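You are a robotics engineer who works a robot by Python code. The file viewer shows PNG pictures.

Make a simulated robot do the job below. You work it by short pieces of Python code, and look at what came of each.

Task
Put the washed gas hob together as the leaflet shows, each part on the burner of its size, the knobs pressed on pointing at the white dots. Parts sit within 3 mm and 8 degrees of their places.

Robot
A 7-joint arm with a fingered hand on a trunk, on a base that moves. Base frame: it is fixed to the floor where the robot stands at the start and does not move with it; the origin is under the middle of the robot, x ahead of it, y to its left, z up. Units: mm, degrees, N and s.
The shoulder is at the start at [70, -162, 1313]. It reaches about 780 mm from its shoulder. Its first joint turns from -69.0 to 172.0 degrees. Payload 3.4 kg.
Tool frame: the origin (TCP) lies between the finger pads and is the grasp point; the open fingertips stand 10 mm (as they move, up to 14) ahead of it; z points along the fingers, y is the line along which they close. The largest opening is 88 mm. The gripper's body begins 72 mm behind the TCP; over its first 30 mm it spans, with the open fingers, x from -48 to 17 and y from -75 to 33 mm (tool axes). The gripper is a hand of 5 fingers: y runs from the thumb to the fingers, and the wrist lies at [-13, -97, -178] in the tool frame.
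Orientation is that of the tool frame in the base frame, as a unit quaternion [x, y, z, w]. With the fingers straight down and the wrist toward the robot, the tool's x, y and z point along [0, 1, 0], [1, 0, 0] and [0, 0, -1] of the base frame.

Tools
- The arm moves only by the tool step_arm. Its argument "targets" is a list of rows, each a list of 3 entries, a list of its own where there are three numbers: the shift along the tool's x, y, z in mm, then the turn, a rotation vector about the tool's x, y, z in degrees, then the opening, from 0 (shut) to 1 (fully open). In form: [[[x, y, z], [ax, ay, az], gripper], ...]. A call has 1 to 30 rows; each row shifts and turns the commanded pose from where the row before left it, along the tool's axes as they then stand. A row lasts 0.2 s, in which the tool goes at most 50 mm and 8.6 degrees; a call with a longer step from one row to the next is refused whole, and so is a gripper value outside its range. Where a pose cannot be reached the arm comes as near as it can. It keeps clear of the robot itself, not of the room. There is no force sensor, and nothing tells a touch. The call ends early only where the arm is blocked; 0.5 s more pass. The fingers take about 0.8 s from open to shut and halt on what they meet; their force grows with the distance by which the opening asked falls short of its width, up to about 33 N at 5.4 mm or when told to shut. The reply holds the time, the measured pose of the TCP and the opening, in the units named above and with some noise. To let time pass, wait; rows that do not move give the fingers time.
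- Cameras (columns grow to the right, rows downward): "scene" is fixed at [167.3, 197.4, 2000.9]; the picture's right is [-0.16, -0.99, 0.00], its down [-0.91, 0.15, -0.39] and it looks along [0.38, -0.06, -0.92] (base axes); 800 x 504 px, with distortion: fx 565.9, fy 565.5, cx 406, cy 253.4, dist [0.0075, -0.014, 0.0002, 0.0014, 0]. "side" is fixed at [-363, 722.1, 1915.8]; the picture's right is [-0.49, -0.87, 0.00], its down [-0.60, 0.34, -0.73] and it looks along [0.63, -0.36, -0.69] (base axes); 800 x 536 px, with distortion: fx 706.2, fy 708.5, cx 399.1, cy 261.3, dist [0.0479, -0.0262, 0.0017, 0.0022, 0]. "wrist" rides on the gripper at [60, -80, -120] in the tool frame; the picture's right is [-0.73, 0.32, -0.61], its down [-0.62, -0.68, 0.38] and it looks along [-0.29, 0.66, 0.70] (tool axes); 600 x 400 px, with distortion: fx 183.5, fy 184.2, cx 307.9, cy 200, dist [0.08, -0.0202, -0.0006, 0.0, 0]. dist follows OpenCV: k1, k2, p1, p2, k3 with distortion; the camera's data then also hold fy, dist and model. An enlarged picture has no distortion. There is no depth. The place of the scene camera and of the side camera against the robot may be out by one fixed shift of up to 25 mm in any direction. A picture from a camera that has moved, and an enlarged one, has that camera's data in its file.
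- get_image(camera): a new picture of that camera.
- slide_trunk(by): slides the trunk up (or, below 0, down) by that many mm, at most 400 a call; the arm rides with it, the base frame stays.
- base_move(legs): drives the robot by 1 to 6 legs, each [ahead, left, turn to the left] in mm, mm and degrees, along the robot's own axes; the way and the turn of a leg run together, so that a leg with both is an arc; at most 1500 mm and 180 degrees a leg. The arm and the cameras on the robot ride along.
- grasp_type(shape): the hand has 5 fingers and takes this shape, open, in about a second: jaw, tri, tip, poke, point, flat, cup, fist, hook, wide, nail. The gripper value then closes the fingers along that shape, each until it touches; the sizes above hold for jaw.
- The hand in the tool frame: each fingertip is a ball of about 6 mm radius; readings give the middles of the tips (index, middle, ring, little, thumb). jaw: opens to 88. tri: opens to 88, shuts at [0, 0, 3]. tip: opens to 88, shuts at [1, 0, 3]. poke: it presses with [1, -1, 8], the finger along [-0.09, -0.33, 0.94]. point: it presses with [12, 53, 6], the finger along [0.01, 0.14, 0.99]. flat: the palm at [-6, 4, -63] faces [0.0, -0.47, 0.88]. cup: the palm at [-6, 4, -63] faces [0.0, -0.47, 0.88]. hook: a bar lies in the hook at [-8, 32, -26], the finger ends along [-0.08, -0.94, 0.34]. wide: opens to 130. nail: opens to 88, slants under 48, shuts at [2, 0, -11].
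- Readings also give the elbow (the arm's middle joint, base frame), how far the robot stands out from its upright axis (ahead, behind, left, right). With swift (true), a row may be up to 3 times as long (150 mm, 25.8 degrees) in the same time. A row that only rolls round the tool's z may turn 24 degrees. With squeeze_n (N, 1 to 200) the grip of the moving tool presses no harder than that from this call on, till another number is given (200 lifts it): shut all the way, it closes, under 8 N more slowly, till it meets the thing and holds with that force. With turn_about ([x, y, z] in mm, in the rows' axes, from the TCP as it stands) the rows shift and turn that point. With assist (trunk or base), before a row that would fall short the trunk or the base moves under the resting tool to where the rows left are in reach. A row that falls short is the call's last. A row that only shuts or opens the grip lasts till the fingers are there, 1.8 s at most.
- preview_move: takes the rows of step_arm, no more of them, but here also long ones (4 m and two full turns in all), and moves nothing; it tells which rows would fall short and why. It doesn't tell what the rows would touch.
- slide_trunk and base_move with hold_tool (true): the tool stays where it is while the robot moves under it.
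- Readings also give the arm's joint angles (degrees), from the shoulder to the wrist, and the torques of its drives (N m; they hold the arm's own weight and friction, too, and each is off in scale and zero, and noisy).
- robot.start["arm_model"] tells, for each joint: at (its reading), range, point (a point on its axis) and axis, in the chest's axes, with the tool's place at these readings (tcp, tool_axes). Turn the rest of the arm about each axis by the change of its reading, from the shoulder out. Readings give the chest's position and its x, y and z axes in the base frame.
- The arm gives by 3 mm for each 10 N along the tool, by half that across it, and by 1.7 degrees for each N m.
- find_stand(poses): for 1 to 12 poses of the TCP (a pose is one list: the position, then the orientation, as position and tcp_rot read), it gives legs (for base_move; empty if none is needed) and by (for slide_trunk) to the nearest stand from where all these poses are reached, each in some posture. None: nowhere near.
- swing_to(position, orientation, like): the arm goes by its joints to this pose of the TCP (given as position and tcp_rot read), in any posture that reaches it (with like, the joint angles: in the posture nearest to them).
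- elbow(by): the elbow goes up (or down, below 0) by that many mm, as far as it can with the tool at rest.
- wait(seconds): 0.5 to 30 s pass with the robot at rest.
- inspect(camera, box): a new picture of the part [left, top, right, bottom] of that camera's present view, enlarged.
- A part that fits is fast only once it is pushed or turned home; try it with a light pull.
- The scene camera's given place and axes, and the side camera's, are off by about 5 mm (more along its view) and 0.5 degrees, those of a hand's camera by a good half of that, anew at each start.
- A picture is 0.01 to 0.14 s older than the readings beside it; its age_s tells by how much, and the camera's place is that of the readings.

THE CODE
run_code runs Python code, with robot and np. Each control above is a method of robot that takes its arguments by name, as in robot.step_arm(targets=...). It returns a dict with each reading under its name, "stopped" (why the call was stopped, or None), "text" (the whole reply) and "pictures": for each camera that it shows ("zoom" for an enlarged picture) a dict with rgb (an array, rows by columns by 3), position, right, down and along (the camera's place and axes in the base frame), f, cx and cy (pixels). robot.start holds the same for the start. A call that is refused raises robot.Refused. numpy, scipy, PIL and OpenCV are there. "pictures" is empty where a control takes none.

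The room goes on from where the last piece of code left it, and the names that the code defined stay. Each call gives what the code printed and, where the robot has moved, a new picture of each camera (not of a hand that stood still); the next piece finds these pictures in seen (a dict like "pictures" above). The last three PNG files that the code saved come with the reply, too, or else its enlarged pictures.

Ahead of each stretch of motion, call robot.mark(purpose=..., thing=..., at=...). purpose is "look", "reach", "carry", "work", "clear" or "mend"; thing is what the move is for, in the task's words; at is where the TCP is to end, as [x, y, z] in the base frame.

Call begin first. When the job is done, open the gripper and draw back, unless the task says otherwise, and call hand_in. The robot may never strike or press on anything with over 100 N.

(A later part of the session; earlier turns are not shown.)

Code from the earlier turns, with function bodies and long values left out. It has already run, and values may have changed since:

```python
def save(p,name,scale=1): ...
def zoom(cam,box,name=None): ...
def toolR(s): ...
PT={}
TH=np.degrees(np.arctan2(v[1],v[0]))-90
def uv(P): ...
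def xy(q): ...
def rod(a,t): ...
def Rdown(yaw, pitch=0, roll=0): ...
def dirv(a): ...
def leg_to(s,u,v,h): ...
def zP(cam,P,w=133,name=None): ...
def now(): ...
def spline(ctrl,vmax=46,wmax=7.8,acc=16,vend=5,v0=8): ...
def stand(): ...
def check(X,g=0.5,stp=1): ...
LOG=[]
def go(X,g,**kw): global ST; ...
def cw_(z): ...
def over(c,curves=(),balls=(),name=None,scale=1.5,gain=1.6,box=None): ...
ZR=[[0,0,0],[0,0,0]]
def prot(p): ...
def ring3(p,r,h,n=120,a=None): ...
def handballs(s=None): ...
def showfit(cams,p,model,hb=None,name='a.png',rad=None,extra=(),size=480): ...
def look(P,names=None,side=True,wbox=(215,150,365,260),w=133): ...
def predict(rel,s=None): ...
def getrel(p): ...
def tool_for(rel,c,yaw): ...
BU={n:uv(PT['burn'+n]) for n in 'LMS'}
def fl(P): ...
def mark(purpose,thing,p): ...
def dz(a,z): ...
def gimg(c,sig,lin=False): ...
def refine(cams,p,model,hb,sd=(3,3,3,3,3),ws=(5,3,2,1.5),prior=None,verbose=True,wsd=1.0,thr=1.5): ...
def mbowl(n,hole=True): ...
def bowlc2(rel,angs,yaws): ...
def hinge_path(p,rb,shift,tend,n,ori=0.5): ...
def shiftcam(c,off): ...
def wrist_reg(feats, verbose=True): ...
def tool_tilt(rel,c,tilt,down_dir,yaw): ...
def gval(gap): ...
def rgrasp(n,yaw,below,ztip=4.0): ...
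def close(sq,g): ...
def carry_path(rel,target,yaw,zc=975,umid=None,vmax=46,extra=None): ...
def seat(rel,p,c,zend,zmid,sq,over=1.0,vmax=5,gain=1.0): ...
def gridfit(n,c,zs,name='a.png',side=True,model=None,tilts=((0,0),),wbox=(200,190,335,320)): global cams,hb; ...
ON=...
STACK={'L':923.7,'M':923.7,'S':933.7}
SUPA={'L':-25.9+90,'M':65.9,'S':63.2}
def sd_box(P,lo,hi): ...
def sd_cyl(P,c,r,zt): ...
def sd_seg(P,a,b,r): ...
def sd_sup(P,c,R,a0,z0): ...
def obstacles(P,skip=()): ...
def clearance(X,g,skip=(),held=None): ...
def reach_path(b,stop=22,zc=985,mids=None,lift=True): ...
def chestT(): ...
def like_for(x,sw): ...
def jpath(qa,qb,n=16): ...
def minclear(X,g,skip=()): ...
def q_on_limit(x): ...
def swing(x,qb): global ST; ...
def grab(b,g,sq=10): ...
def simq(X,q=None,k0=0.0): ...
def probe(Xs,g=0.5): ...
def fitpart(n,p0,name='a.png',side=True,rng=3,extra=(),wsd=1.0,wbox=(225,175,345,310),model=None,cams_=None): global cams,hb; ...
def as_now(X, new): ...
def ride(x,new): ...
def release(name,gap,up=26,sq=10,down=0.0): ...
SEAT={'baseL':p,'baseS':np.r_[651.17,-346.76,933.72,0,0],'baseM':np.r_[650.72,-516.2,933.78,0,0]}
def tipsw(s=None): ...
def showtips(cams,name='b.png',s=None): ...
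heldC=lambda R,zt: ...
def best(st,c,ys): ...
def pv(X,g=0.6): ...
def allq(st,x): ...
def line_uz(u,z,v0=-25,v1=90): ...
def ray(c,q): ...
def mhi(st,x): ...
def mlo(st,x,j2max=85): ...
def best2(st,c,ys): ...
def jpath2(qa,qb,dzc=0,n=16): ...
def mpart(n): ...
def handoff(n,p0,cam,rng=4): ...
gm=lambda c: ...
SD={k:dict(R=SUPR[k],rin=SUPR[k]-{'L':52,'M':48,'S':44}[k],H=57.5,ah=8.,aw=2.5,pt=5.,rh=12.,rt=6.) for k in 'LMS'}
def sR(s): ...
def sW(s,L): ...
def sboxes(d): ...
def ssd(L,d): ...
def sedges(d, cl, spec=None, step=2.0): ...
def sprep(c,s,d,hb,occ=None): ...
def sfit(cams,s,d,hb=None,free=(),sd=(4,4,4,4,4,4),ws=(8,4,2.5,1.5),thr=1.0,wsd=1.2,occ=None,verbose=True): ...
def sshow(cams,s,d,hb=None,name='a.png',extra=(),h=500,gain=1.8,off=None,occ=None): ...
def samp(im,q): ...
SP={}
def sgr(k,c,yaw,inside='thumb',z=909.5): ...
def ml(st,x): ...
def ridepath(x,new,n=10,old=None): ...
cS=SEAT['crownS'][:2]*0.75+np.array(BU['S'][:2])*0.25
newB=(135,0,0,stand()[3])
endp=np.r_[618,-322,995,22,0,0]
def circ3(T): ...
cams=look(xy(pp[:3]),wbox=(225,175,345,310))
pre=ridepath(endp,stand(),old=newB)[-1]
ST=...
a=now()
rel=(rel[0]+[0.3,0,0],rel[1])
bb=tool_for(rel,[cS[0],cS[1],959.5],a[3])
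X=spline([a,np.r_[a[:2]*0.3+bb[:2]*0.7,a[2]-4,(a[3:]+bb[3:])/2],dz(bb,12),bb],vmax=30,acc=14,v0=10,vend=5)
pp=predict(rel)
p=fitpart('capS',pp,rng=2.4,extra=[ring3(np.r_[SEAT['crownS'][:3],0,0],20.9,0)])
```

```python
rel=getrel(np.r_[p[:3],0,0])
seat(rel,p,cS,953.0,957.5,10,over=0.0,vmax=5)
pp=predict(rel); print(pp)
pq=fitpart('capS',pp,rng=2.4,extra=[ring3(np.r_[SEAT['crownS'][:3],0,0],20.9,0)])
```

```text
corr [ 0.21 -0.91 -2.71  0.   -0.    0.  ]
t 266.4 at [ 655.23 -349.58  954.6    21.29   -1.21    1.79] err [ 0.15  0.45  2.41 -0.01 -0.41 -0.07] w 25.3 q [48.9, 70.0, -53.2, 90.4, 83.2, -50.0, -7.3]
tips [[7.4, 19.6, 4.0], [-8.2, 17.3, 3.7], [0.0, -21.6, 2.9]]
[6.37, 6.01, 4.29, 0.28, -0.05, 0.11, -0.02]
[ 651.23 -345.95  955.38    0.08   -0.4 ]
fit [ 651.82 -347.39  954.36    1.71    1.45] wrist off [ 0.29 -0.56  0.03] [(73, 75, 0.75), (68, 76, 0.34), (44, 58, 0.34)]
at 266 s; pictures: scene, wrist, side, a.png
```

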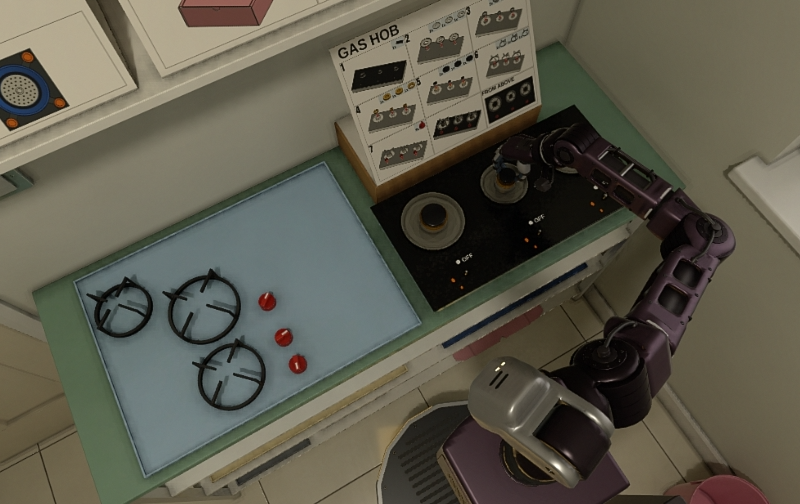

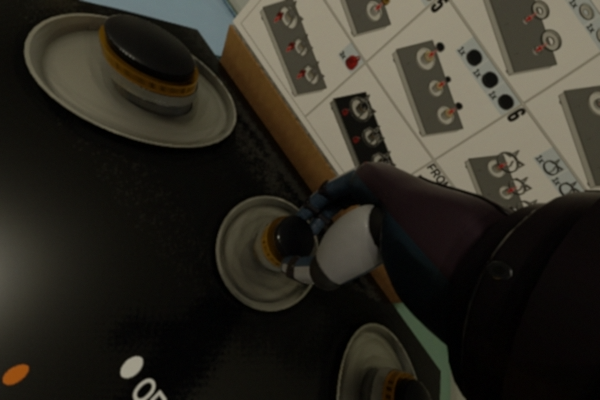

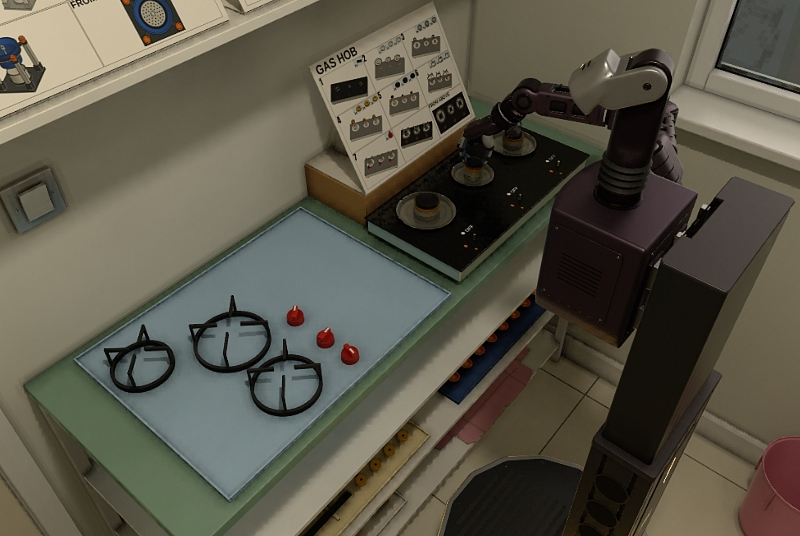

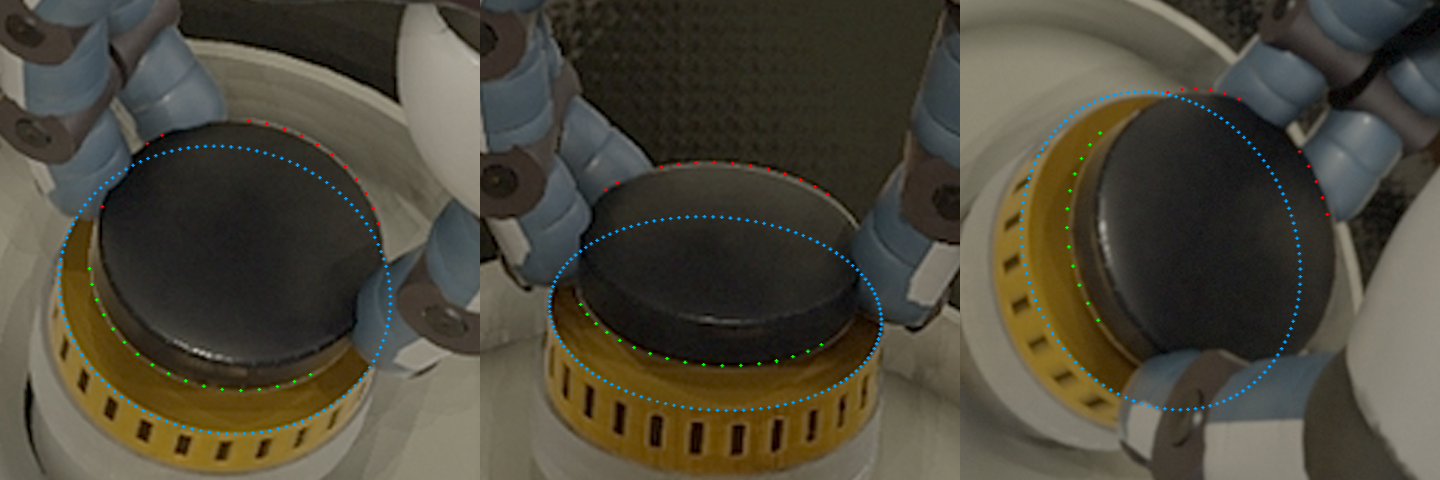

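```python
release('small black cap',48,up=36,sq=10)
cams=look(xy(np.r_[cS,950.7]),wbox=(215,175,335,310)); hb=handballs()
pq=refine(cams,np.r_[651.3,-346.8,950.8,0,0],mpart('capS'),hb,sd=(3,3,1.5,1.5,1.5),ws=(3.5,2,1.5),thr=0.8)
showfit(cams,pq,mpart('capS'),hb,name='a.png',extra=[ring3(pq,17.4,0)])
```

```text
t 268.8 at [ 655.3  -350.25  987.9    21.29   -0.91    1.91] err  w 48.3 q [52.3, 71.1, -51.4, 92.2, 84.0, -55.3, -5.9]
tips [[7.0, 28.2, 4.1], [-7.4, 30.0, 5.0], [0.3, -30.8, 3.4]]
fit [ 651.45 -346.7   951.14    1.1     1.95] wrist off [ 0.68 -0.91 -1.22] [(108, 112, 0.5), (97, 112, 0.33), (80, 92, 0.34)]
at 269 s; pictures: scene, wrist, side, a.png
```

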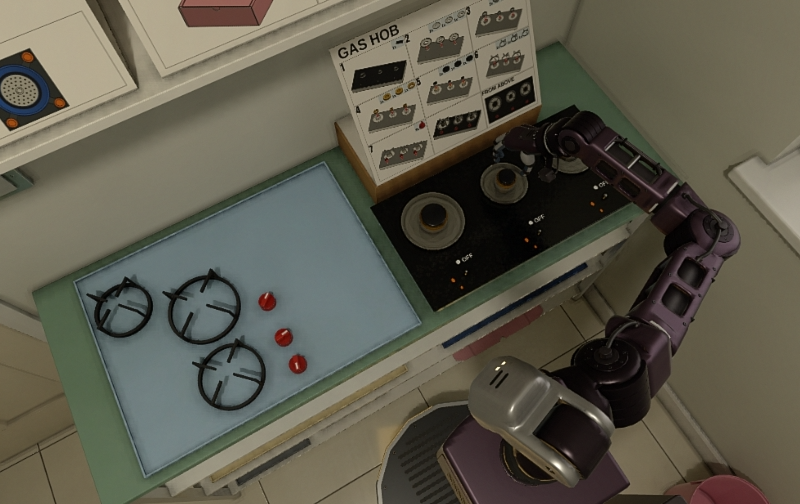

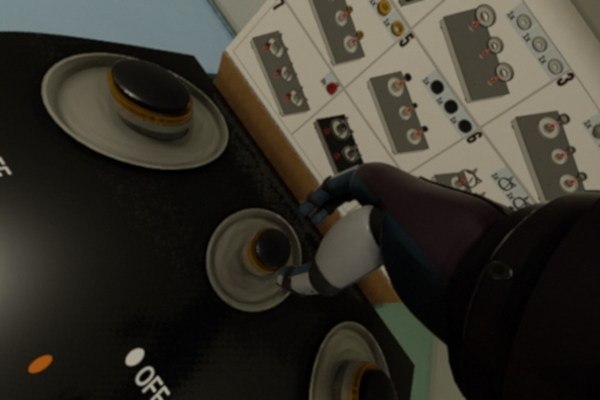

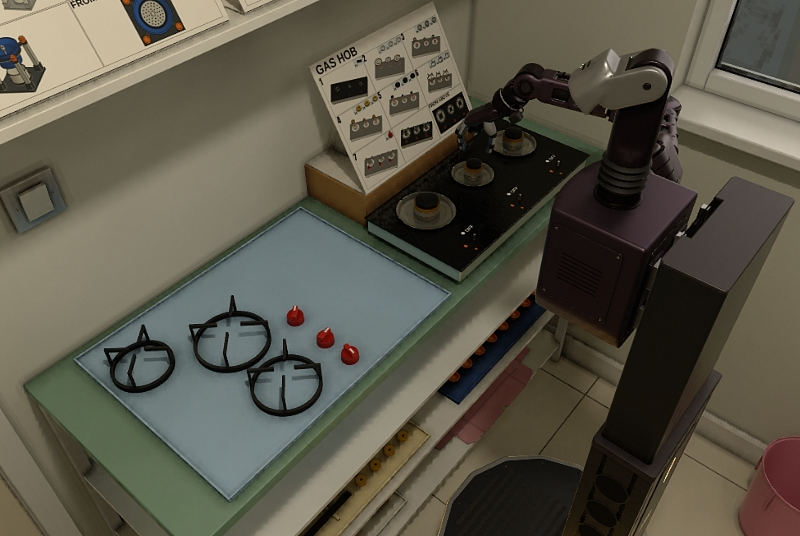

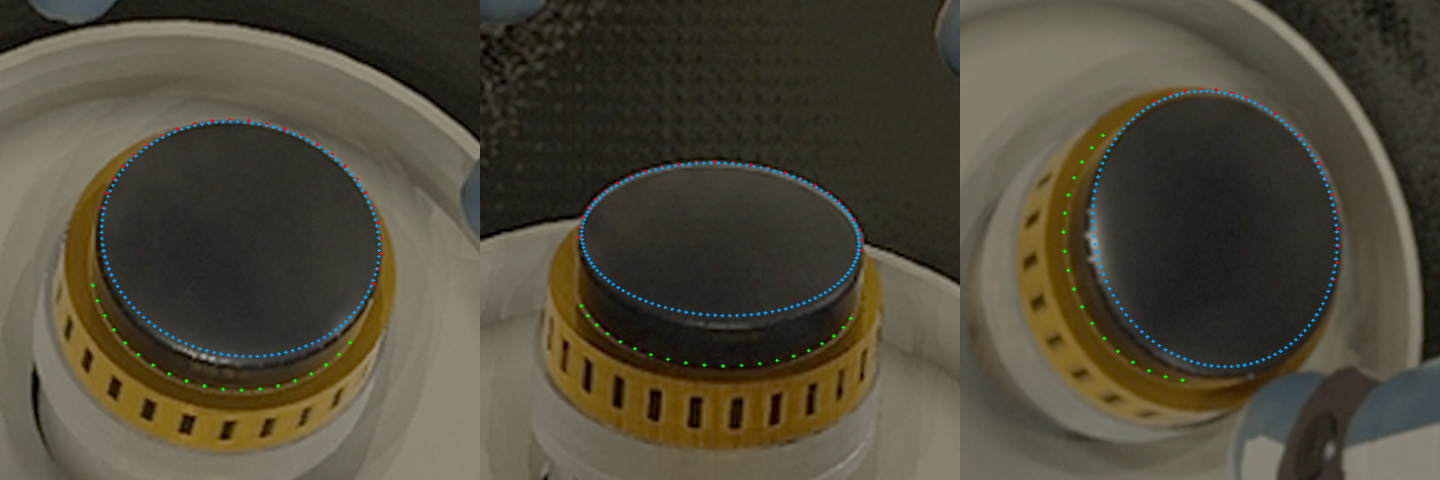

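```python
SEAT['capS']=pq; ON['capS']=False; STACK['S']=951
for k in 'LMS': PT['sup'+k]=xy([SP[k][0],SP[k][1],867]); SUPA[k]=SP[k][5]+TH
def sd_sup(P,c,R,a0,z0):
    k={74:'L',66:'M',58:'S'}[R]; M=rod([0,0,1],np.radians(a0)); return ssd((P-np.r_[c[:2],z0+57.2])@M,SD[k])
def sg(k,c,yaw,pit,ztop=912.3,dep=6.5,side=1):
    # pose with the inner ball dep below the top; side 1: thumb inside, -1: index inside
    d=SD[k]; half=(d['R']-0.5-d['rin'])/2+3.5; rm=(d['R']-0.5+d['rin'])/2
    mid=np.r_[np.array(c[:2])+side*rm*dirv(yaw)[:2],ztop-dep-half*np.tan(np.radians(pit))]
    R=Rdown(TH+yaw,side*pit,0); return np.r_[uv(xy(mid)-R@[0.5,0,3.0]),yaw,side*pit,0]
z0=stand()[3]
for st in [(180,200,10,z0),(180,230,5,z0),(180,260,0,z0),(180,230,10,z0),(170,280,0,z0)]:
    b=sg('L',SP['L'],SP['L'][5],6); print(st,mlo(st,b),mlo(st,dz(b,125)),minclear(ridepath(now(),st),gval(48)),np.round(ridepath(now(),st)[-1]))
for st in [(135,0,0,z0),(150,60,0,z0),(160,100,0,z0),(160,130,0,z0)]:
    b=sg('L',BU['L'],44.8,6,964.9); print(st,mlo(st,b),mlo(st,dz(b,60)))
```

```text
(180, 200, 10, np.float64(1218.3)) (30, [78, 7, -94, 57, 71, -49, 22]) (31, [100, 9, -109, 64, 94, -50, 24]) (15, 'leaflet') [753. -47. 988.  32.  -1.   2.]
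(180, 230, 5, np.float64(1218.3)) (28, [75, 5, -90, 56, 70, -51, 17]) (29, [99, 6, -109, 64, 96, -49, 20]) (24, 'stackL') [730. -66. 988.  27.  -1.   2.]
(180, 260, 0, np.float64(1218.3)) (25, [75, 3, -91, 55, 72, -50, 12]) (27, [97, 4, -104, 62, 94, -51, 16]) (24, 'stackL') [702. -83. 988.  22.  -1.   2.]
(180, 230, 10, np.float64(1218.3)) (35, [82, 13, -104, 63, 77, -44, 25]) (32, [103, 13, -115, 70, 97, -46, 24]) (21, 'leaflet') [753. -17. 988.  32.  -1.   2.]
(170, 280, 0, np.float64(1218.3)) (27, [75, 4, -90, 54, 74, -50, 9]) (29, [97, 7, -104, 62, 96, -51, 12]) (24, 'stackL') [692. -63. 988.  22.  -1.   2.]
(135, 0, 0, np.float64(1218.3)) (37, [93, 44, -110, 90, 92, -41, 1]) (34, [102, 45, -111, 92, 98, -46, 0])
(150, 60, 0, np.float64(1218.3)) (36, [94, 53, -111, 92, 97, -42, -9]) (32, [105, 53, -114, 94, 103, -46, -9])
(160, 100, 0, np.float64(1218.3)) (35, [94, 58, -111, 92, 101, -42, -17]) (30, [107, 59, -117, 94, 107, -47, -17])
(160, 130, 0, np.float64(1218.3)) (35, [94, 61, -111, 88, 106, -44, -25]) (29, [107, 61, -118, 90, 111, -48, -24])
at 269 s; pictures: none, as the robot has not moved
```

```python
b=sg('L',SP['L'],SP['L'][5],6); print(b)
new=(176,265,4,z0); print(minclear(ridepath(now(),new),gval(48)),mlo(new,b))
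mark('reach','large pan support',b)
ST=robot.base_move(legs=[leg_to(ST,*new[:3])]); print(ST['stopped'],ST['time'],now(),stand())
ST=robot.grasp_type(shape='tip'); print(ST['time'],ST['fingertips'],ST['gripper_width'],now())
a=now()
X=spline([a,np.r_[a[0]+10,a[1]*0.6+b[1]*0.4,992,(a[3:]+b[3:])/2],np.r_[b[0]-4,b[1]-25,975,b[3:]],dz(b,42),dz(b,24)],vend=4)
g=np.linspace(1,gval(64),len(X)-1); check(X,g); clearance(X,g)
```

```text
[772.88 368.15 905.71  43.71   6.     0.  ]
(24, 'stackL') (32, [77, 9, -94, 60, 74, -48, 16])
None 271.1 [717.22 -47.12 988.2   25.77  -0.77   1.79] (np.float64(174.74100478515402), np.float64(259.674298394498), np.float64(3.9635330505403843), np.float64(1217.4))
271.9 [[1.2, 47.6, 2.2], [-7.8, -2.9, -35.1], [-21.0, -5.8, -46.4], [-31.2, -7.3, -52.2], [0.5, -48.6, 2.0]] 81.3 [717.21 -47.44 987.9   25.76  -0.94   1.98]
rows 13 margins [33, 32, 32, 31, 29, 28, 27, 26, 26, 26, 26, 28, 29, 30]
every row is in reach
clear [((8, 13.0), 'supL')]
at 272 s; pictures: scene, wrist, side
```

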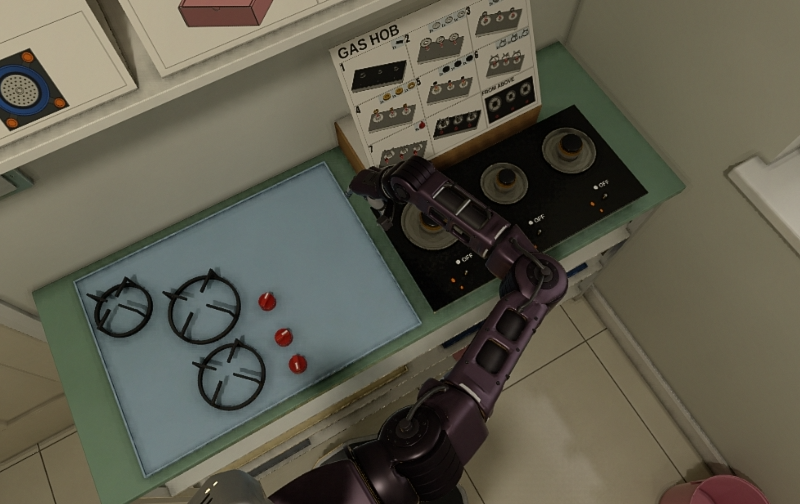

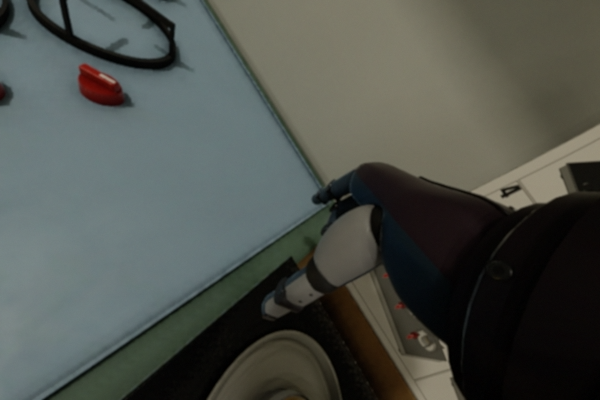

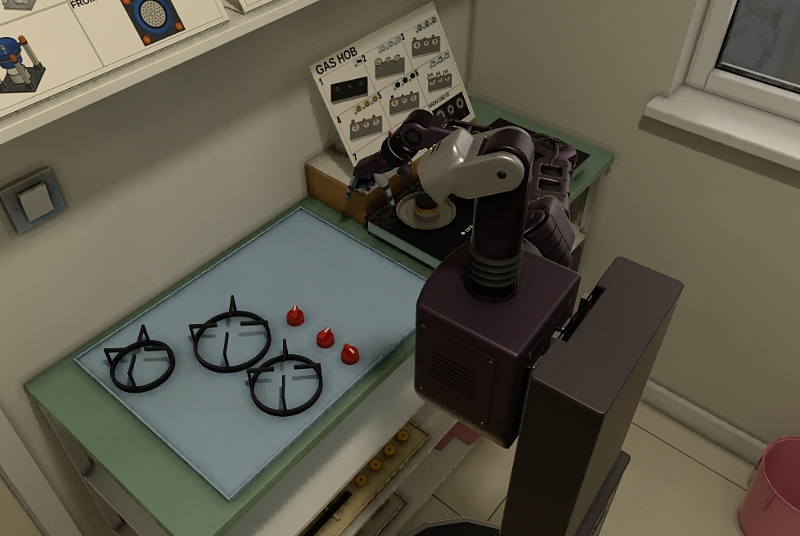

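```python
go(X,g)
def slook(s,w=120,wbox=(170,120,440,380),side=True):
    c=xy([s[0],s[1],s[2]-25]); cams=[zP('scene',c,w)]
    if side: cams.append(zP('side',c,w*1.12))
    cams.append(cw_(zoom('wrist',wbox))); return cams
cams=slook(SP['L']); hb=handballs()
s1,_=sfit(cams,SP['L'],SD['L'],hb,sd=(0.3,0.3,0.3,0.2,0.2,0.3),wsd=3); off=sfit.off
sshow(cams,s1,SD['L'],hb,off=off)
def inarm(s,Pw,i=0): return (np.atleast_2d(Pw)-xy(s[:3]))@sR(s)@rod([0,0,1],np.pi/2*i)
def tips2(s=None): return tipsw(s)[[0,2]]
print('tips in arm frame (reading)',inarm(s1,tips2()),'by wrist cam',inarm(s1,tips2()-xy(off)))
```

```text
t 275.3 at [772.8  366.86 927.4   43.9    6.43  -0.16] err [-0.08 -1.29 -2.31  0.19  0.43 -0.16] w 61.2 q [69.2, 7.1, -71.5, 60.1, 59.0, -62.4, 10.2]
tips [[0.3, 36.8, 3.3], [-6.5, -3.1, -40.6], [0.2, -37.4, 2.0]]
sup [737.69 335.16 912.21  -0.01  -0.15  43.72] wrist off [-3.19 -0.1   1.33] {} [(425, 558, 0.3), (644, 690, 0.31), (444, 534, 0.31)]
tips in arm frame (reading) [[83.49 -0.98  7.64]
 [ 9.92 -1.32 17.37]] by wrist cam [[85.86 -3.1   6.3 ]
 [12.29 -3.45 16.03]]
at 275 s; pictures: scene, wrist, side
```

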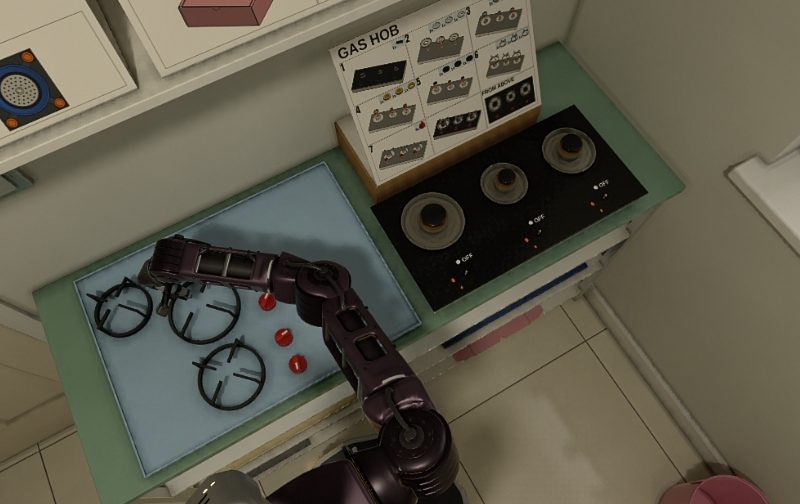

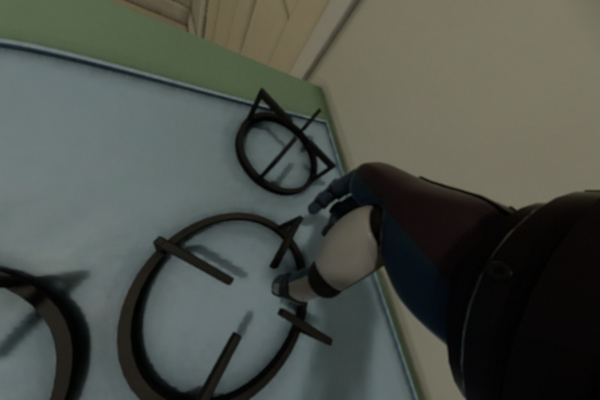

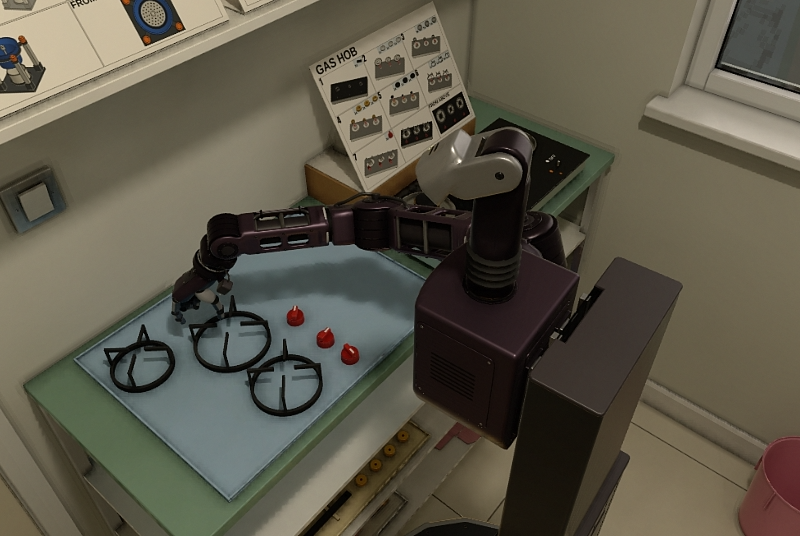

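```python
Pc=tips2().mean(0)-[0,0,5]
c2=[zP('scene',Pc,70),zP('side',Pc,70),cw_(zoom('wrist',(245,185,365,305)))]
def armlines(s,d,i=0):
    M=rod([0,0,1],np.pi/2*i); r=np.linspace(d['rin'],d['R']-0.5,25)
    return [sW(s,np.c_[r,r*0,r*0]@M.T)]
ims=[over(c if j<2 else shiftcam(c,off),armlines(s1,SD['L']),balls=list(tips2()-(xy(off) if j==2 else 0)),scale=620/c['rgb'].shape[0],gain=1.9)[:618] for j,c in enumerate(c2)]
save(np.hstack(ims[:2]),'c.png'); save(ims[2],'d.png')
```

```text
at 275 s; pictures: c.png, d.png
```

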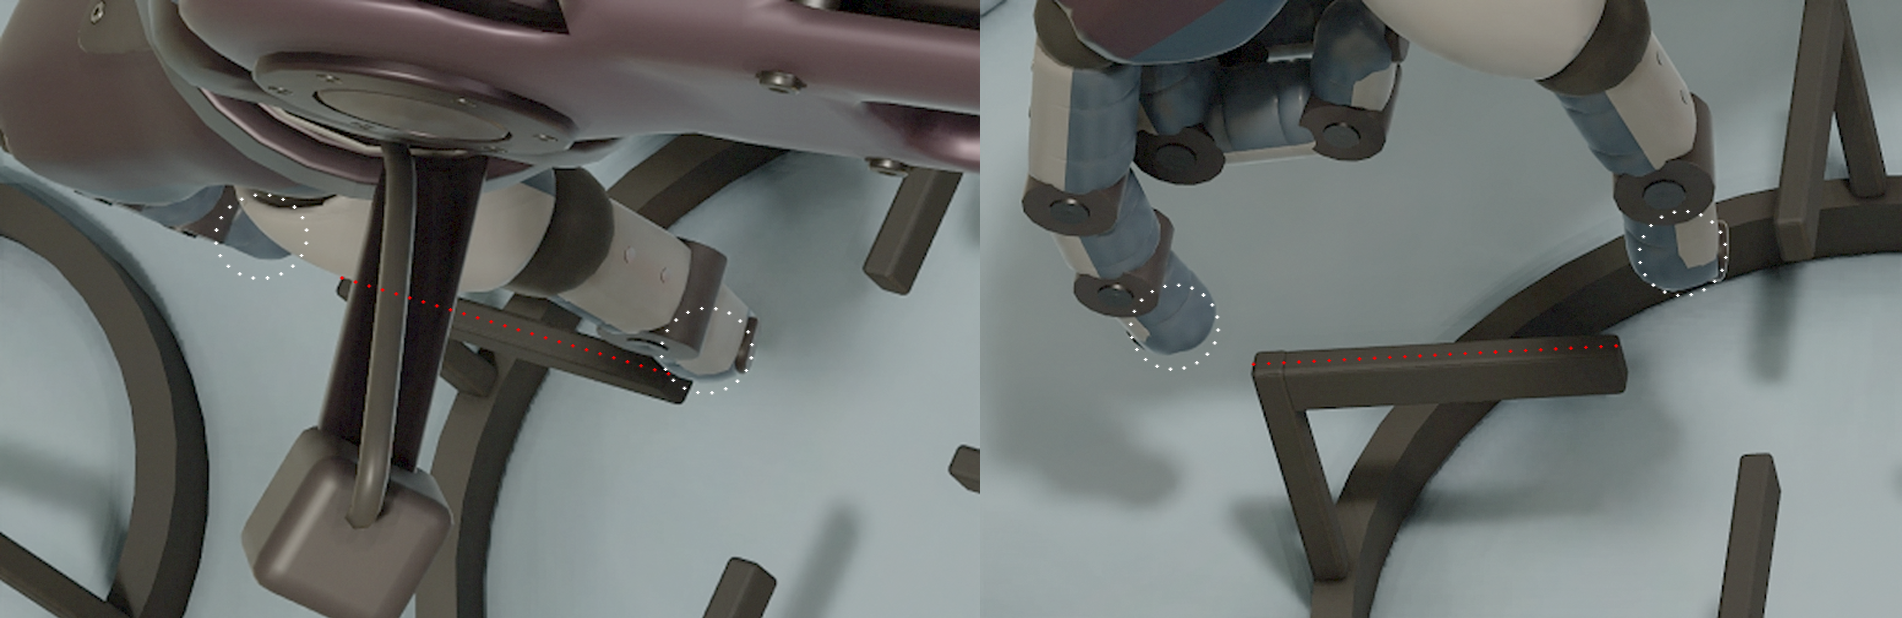

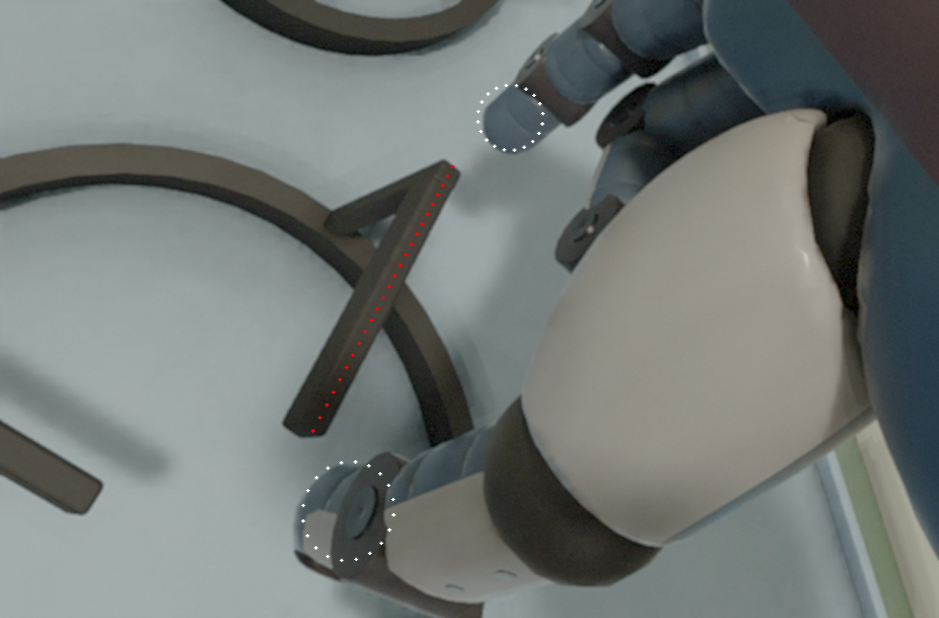

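```python
def relmove(dW,g,n=3,prof=None,**kw):
    global ST
    d=toolR(ST).T@dW; prof=prof or [((i+1)/n,(i+1)/n) for i in range(n)]; rows=[]; last=np.zeros(3); dv=toolR(ST).T@np.array([0,0,dW[2]]); dl=d-dv
    for fl_,fz in prof:
        c=dl*fl_+dv*fz; rows.append([fl(c-last),[0,0,0],g]); last=c
    ST=robot.step_arm(targets=rows,**kw); LOG.append(ST['text']); print('t',ST['time'],now(),'w',ST['gripper_width'],ST['stopped'],[ST['fingertips'][i] for i in (0,4)])
def smeas(k,s,i=0,sd=(0.3,0.3,0.3,0.2,0.2,0.3),name='c.png',side=True,ws=(8,4,2.5,1.5),wsd=3):
    global cams,hb
    cams=slook(s,side=side); hb=handballs(); s1,_=sfit(cams,s,SD[k],hb,sd=sd,wsd=wsd,ws=ws); off=sfit.off
    T=inarm(s1,tips2()-xy(off),i); print('tips in arm frame: index',T[0],'thumb',T[1])
    Pc=tips2().mean(0)-[0,0,3]; c2=[zP('side',Pc,66),shiftcam(cw_(zoom('wrist',(250,190,350,300))),off)]
    ims=[over(c,armlines(s1,SD[k],i),balls=list(tips2()-xy(off)),scale=560/c['rgb'].shape[0],gain=1.9)[:556] for c in c2]
    save(np.hstack(ims),name); return s1,off,T
relmove(sR(s1)@np.array([-1.0,3.1,-22.0]),gval(64),prof=[(0.6,0.2),(1,0.5),(1,0.82),(1,1)])
s1,off,T=smeas('L',SP['L'])
```

```text
t 276.6 [771.27 369.04 905.5   43.9    6.43  -0.16] w 62.1 None [[0.3, 36.8, 3.3], [-0.3, -38.2, 2.7]]
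sup [737.69 335.17 912.22  -0.02  -0.15  43.73] wrist off [-1.56 -0.45  1.64] {} [(369, 512, 0.3), (600, 645, 0.3), (406, 481, 0.33)]
tips in arm frame: index [ 85.29   0.93 -15.9 ] thumb [10.85  0.1  -6.78]
at 277 s; pictures: scene, wrist, side, c.png
```

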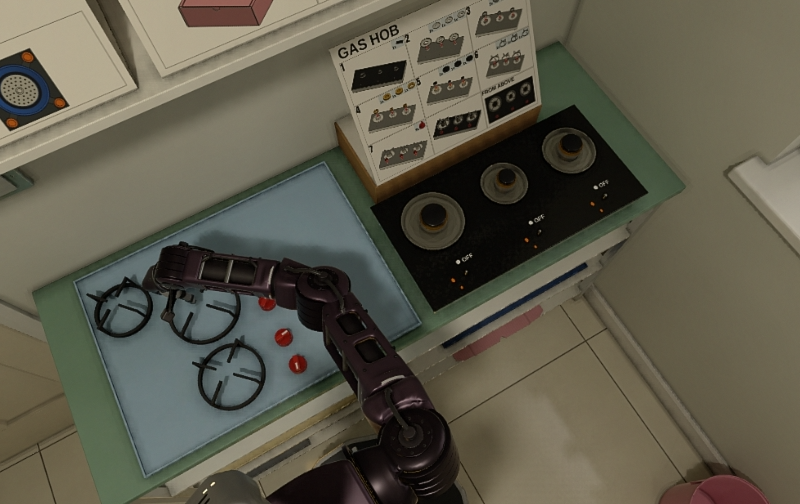

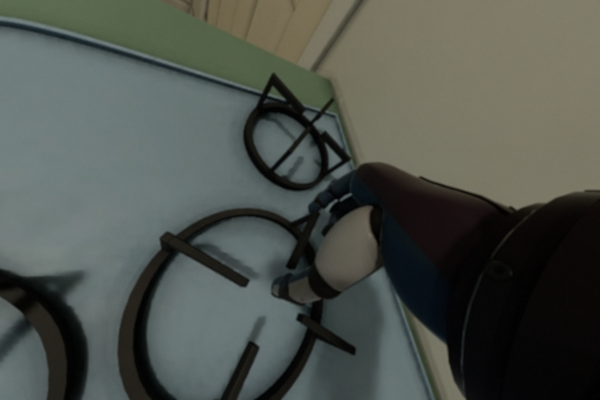

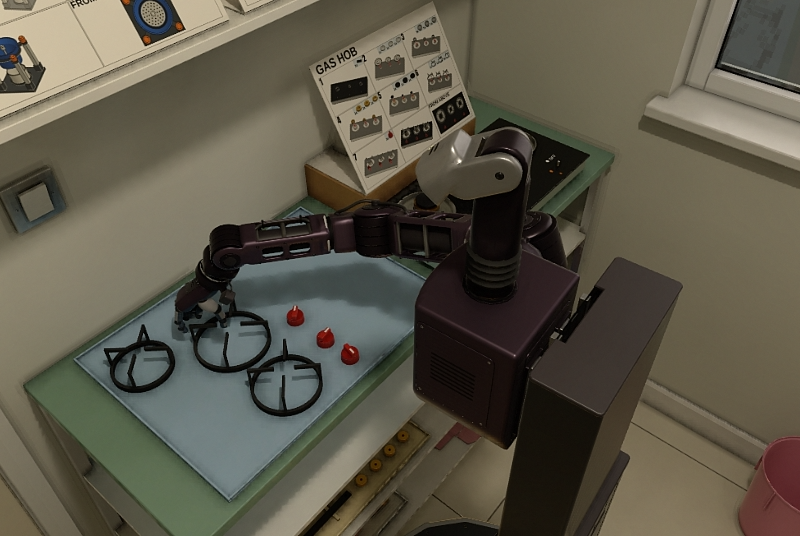

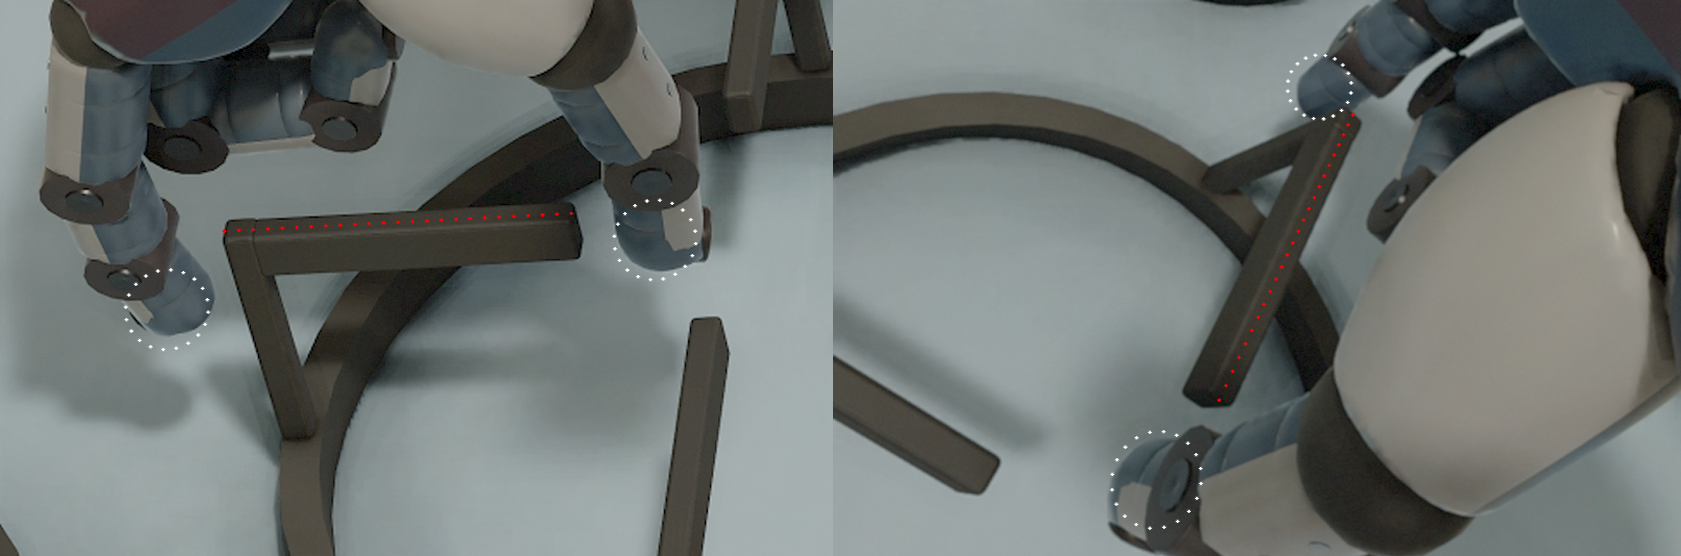

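```python
def scene_tips(s1,k,off,i=0,w=60,name='d.png'):
    Pc=tips2().mean(0); c=zP('scene',Pc,w); M=rod([0,0,1],np.pi/2*i); r=np.linspace(0,SD[k]['R']+22,40); T=inarm(s1,tips2()-xy(off),i)
    zz=np.interp(r,[T[1,0],T[0,0]] if T[1,0]<T[0,0] else [T[0,0],T[1,0]],[T[1,2],T[0,2]] if T[1,0]<T[0,0] else [T[0,2],T[1,2]])
    save(over(c,armlines(s1,SD[k],i)+[sW(s1,np.c_[r,r*0,zz]@M.T)],balls=list(tips2()-xy(off)),scale=1.8,gain=1.9),name)
scene_tips(s1,'L',off)
```

```text
at 277 s; pictures: d.png
```

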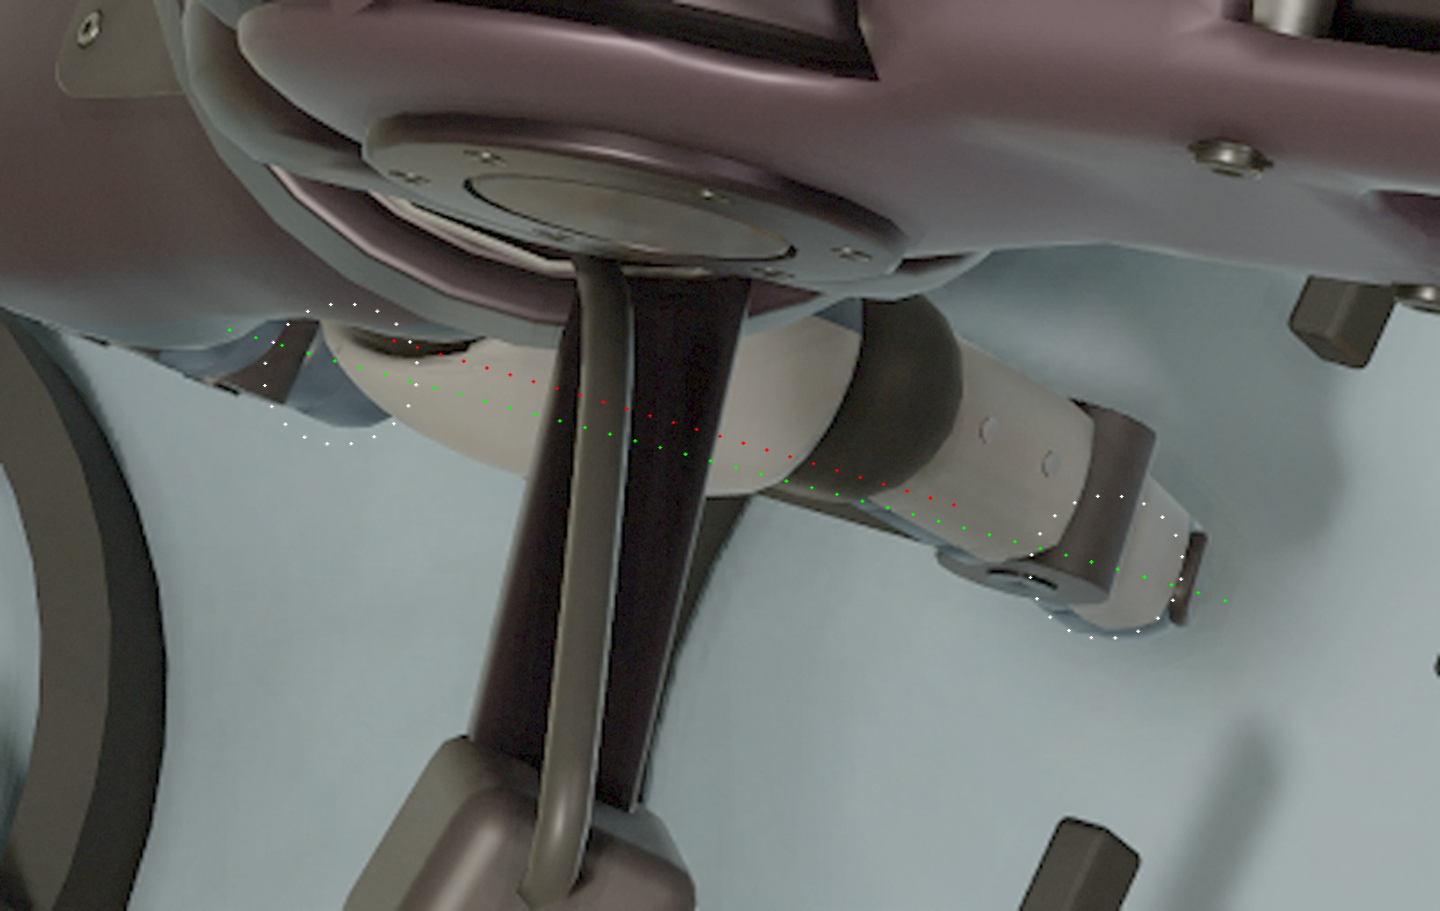

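```python
d=toolR(ST).T@(sR(s1)@np.array([0,0.7,-0.4]))
ST=robot.step_arm(targets=[[fl(d),[0,0,0],gval(64)],ZR+[0.0]],squeeze_n=16); print(ST['time'],ST['gripper_width'],ST['fingertips'],now())
s1,off,T=smeas('L',SP['L'],sd=(2,2,1,1,1,2))
```

```text
278.8 44.8 [[-0.5, 29.0, 2.7], [-6.8, -4.0, -47.2], [-20.5, -6.8, -52.0], [-30.1, -7.5, -56.9], [0.2, -30.3, 3.4]] [768.93 371.63 905.7   43.8    6.12   0.02]
sup [736.79 334.45 912.22   0.01  -0.14  43.7 ] wrist off [-1.19  0.09  0.6 ] {} [(385, 505, 0.3), (572, 619, 0.31), (397, 468, 0.39)]
tips in arm frame: index [ 78.25   3.35 -13.03] thumb [19.22  3.94 -7.3 ]
at 279 s; pictures: scene, wrist, side, c.png
```

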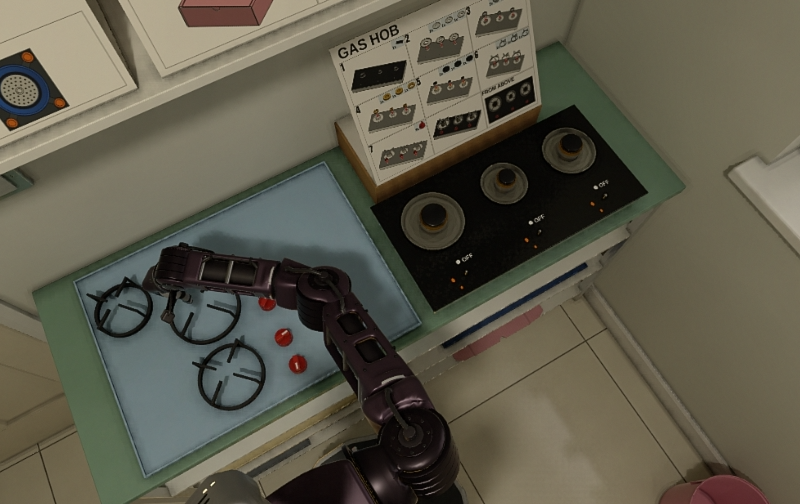

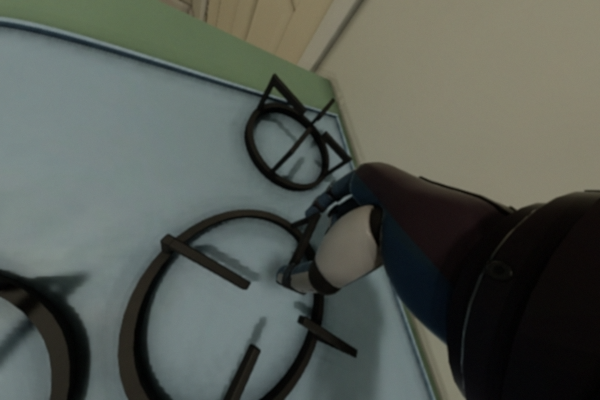

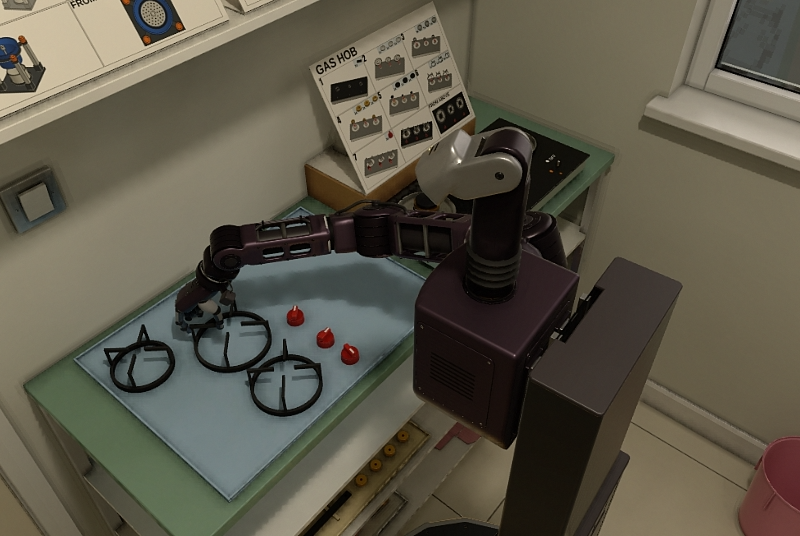

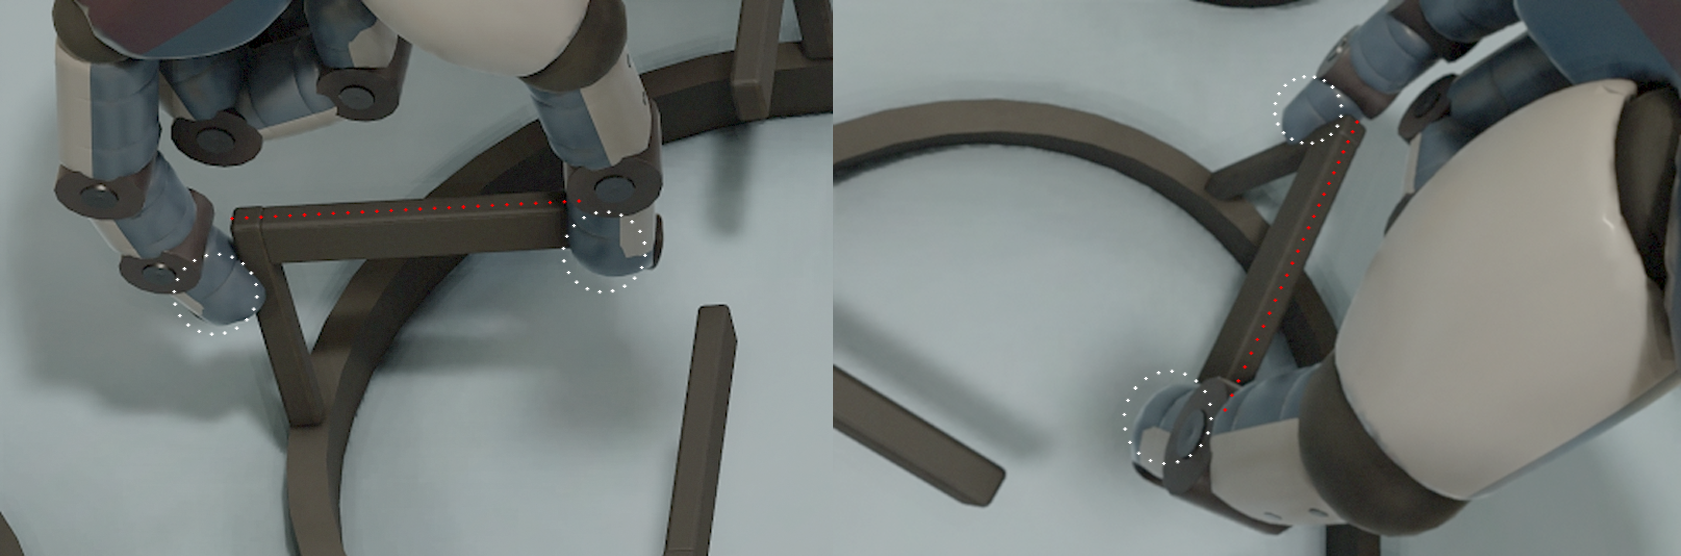

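```python
scene_tips(s1,'L',off)
for i in range(3):
    r=robot.get_image(camera='wrist'); print([k for k in r if k not in ('pictures',)] if i==0 else '', r.get('position'), r.get('time'))
```

```text
['stopped', 'text', 'taken'] None None
 None None
 None None
at 279 s; pictures: d.png
```

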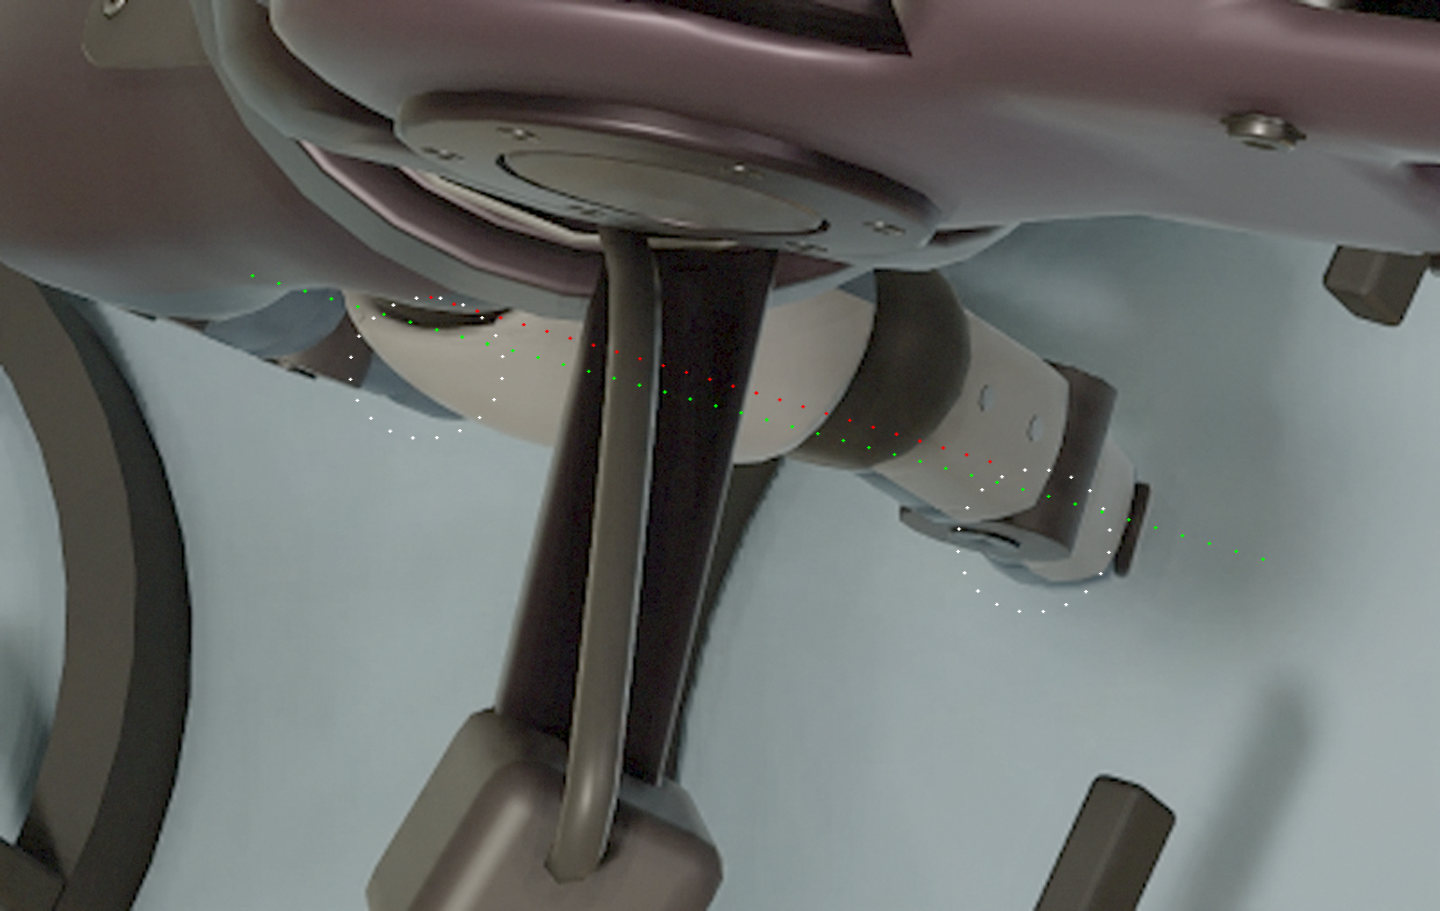

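```python
d=toolR(ST).T@(sR(s1)@np.array([-0.3,-1.6,0.0]))
ST=robot.step_arm(targets=[ZR+[gval(58)],[fl(d),[0,0,0],gval(58)]],squeeze_n=16); print(ST['time'],ST['gripper_width'],ST['fingertips'],now())
s1,off,T=smeas('L',s1,sd=(2,2,1,1,1,2)); scene_tips(s1,'L',off)
```

```text
280.4 58.2 [[0.0, 35.1, 3.0], [-6.9, -3.6, -40.1], [-21.4, -6.1, -47.3], [-30.7, -7.0, -53.6], [0.0, -35.3, 2.1]] [768.21 369.98 907.1   44.02   6.37   0.1 ]
sup [736.76 334.49 912.26  -0.02  -0.14  43.73] wrist off [-1.66 -1.02  1.11] {} [(386, 508, 0.29), (593, 636, 0.31), (405, 488, 0.36)]
tips in arm frame: index [ 83.68   3.7  -13.27] thumb [13.83  3.33 -4.46]
at 280 s; pictures: scene, wrist, side, c.png, d.png
```

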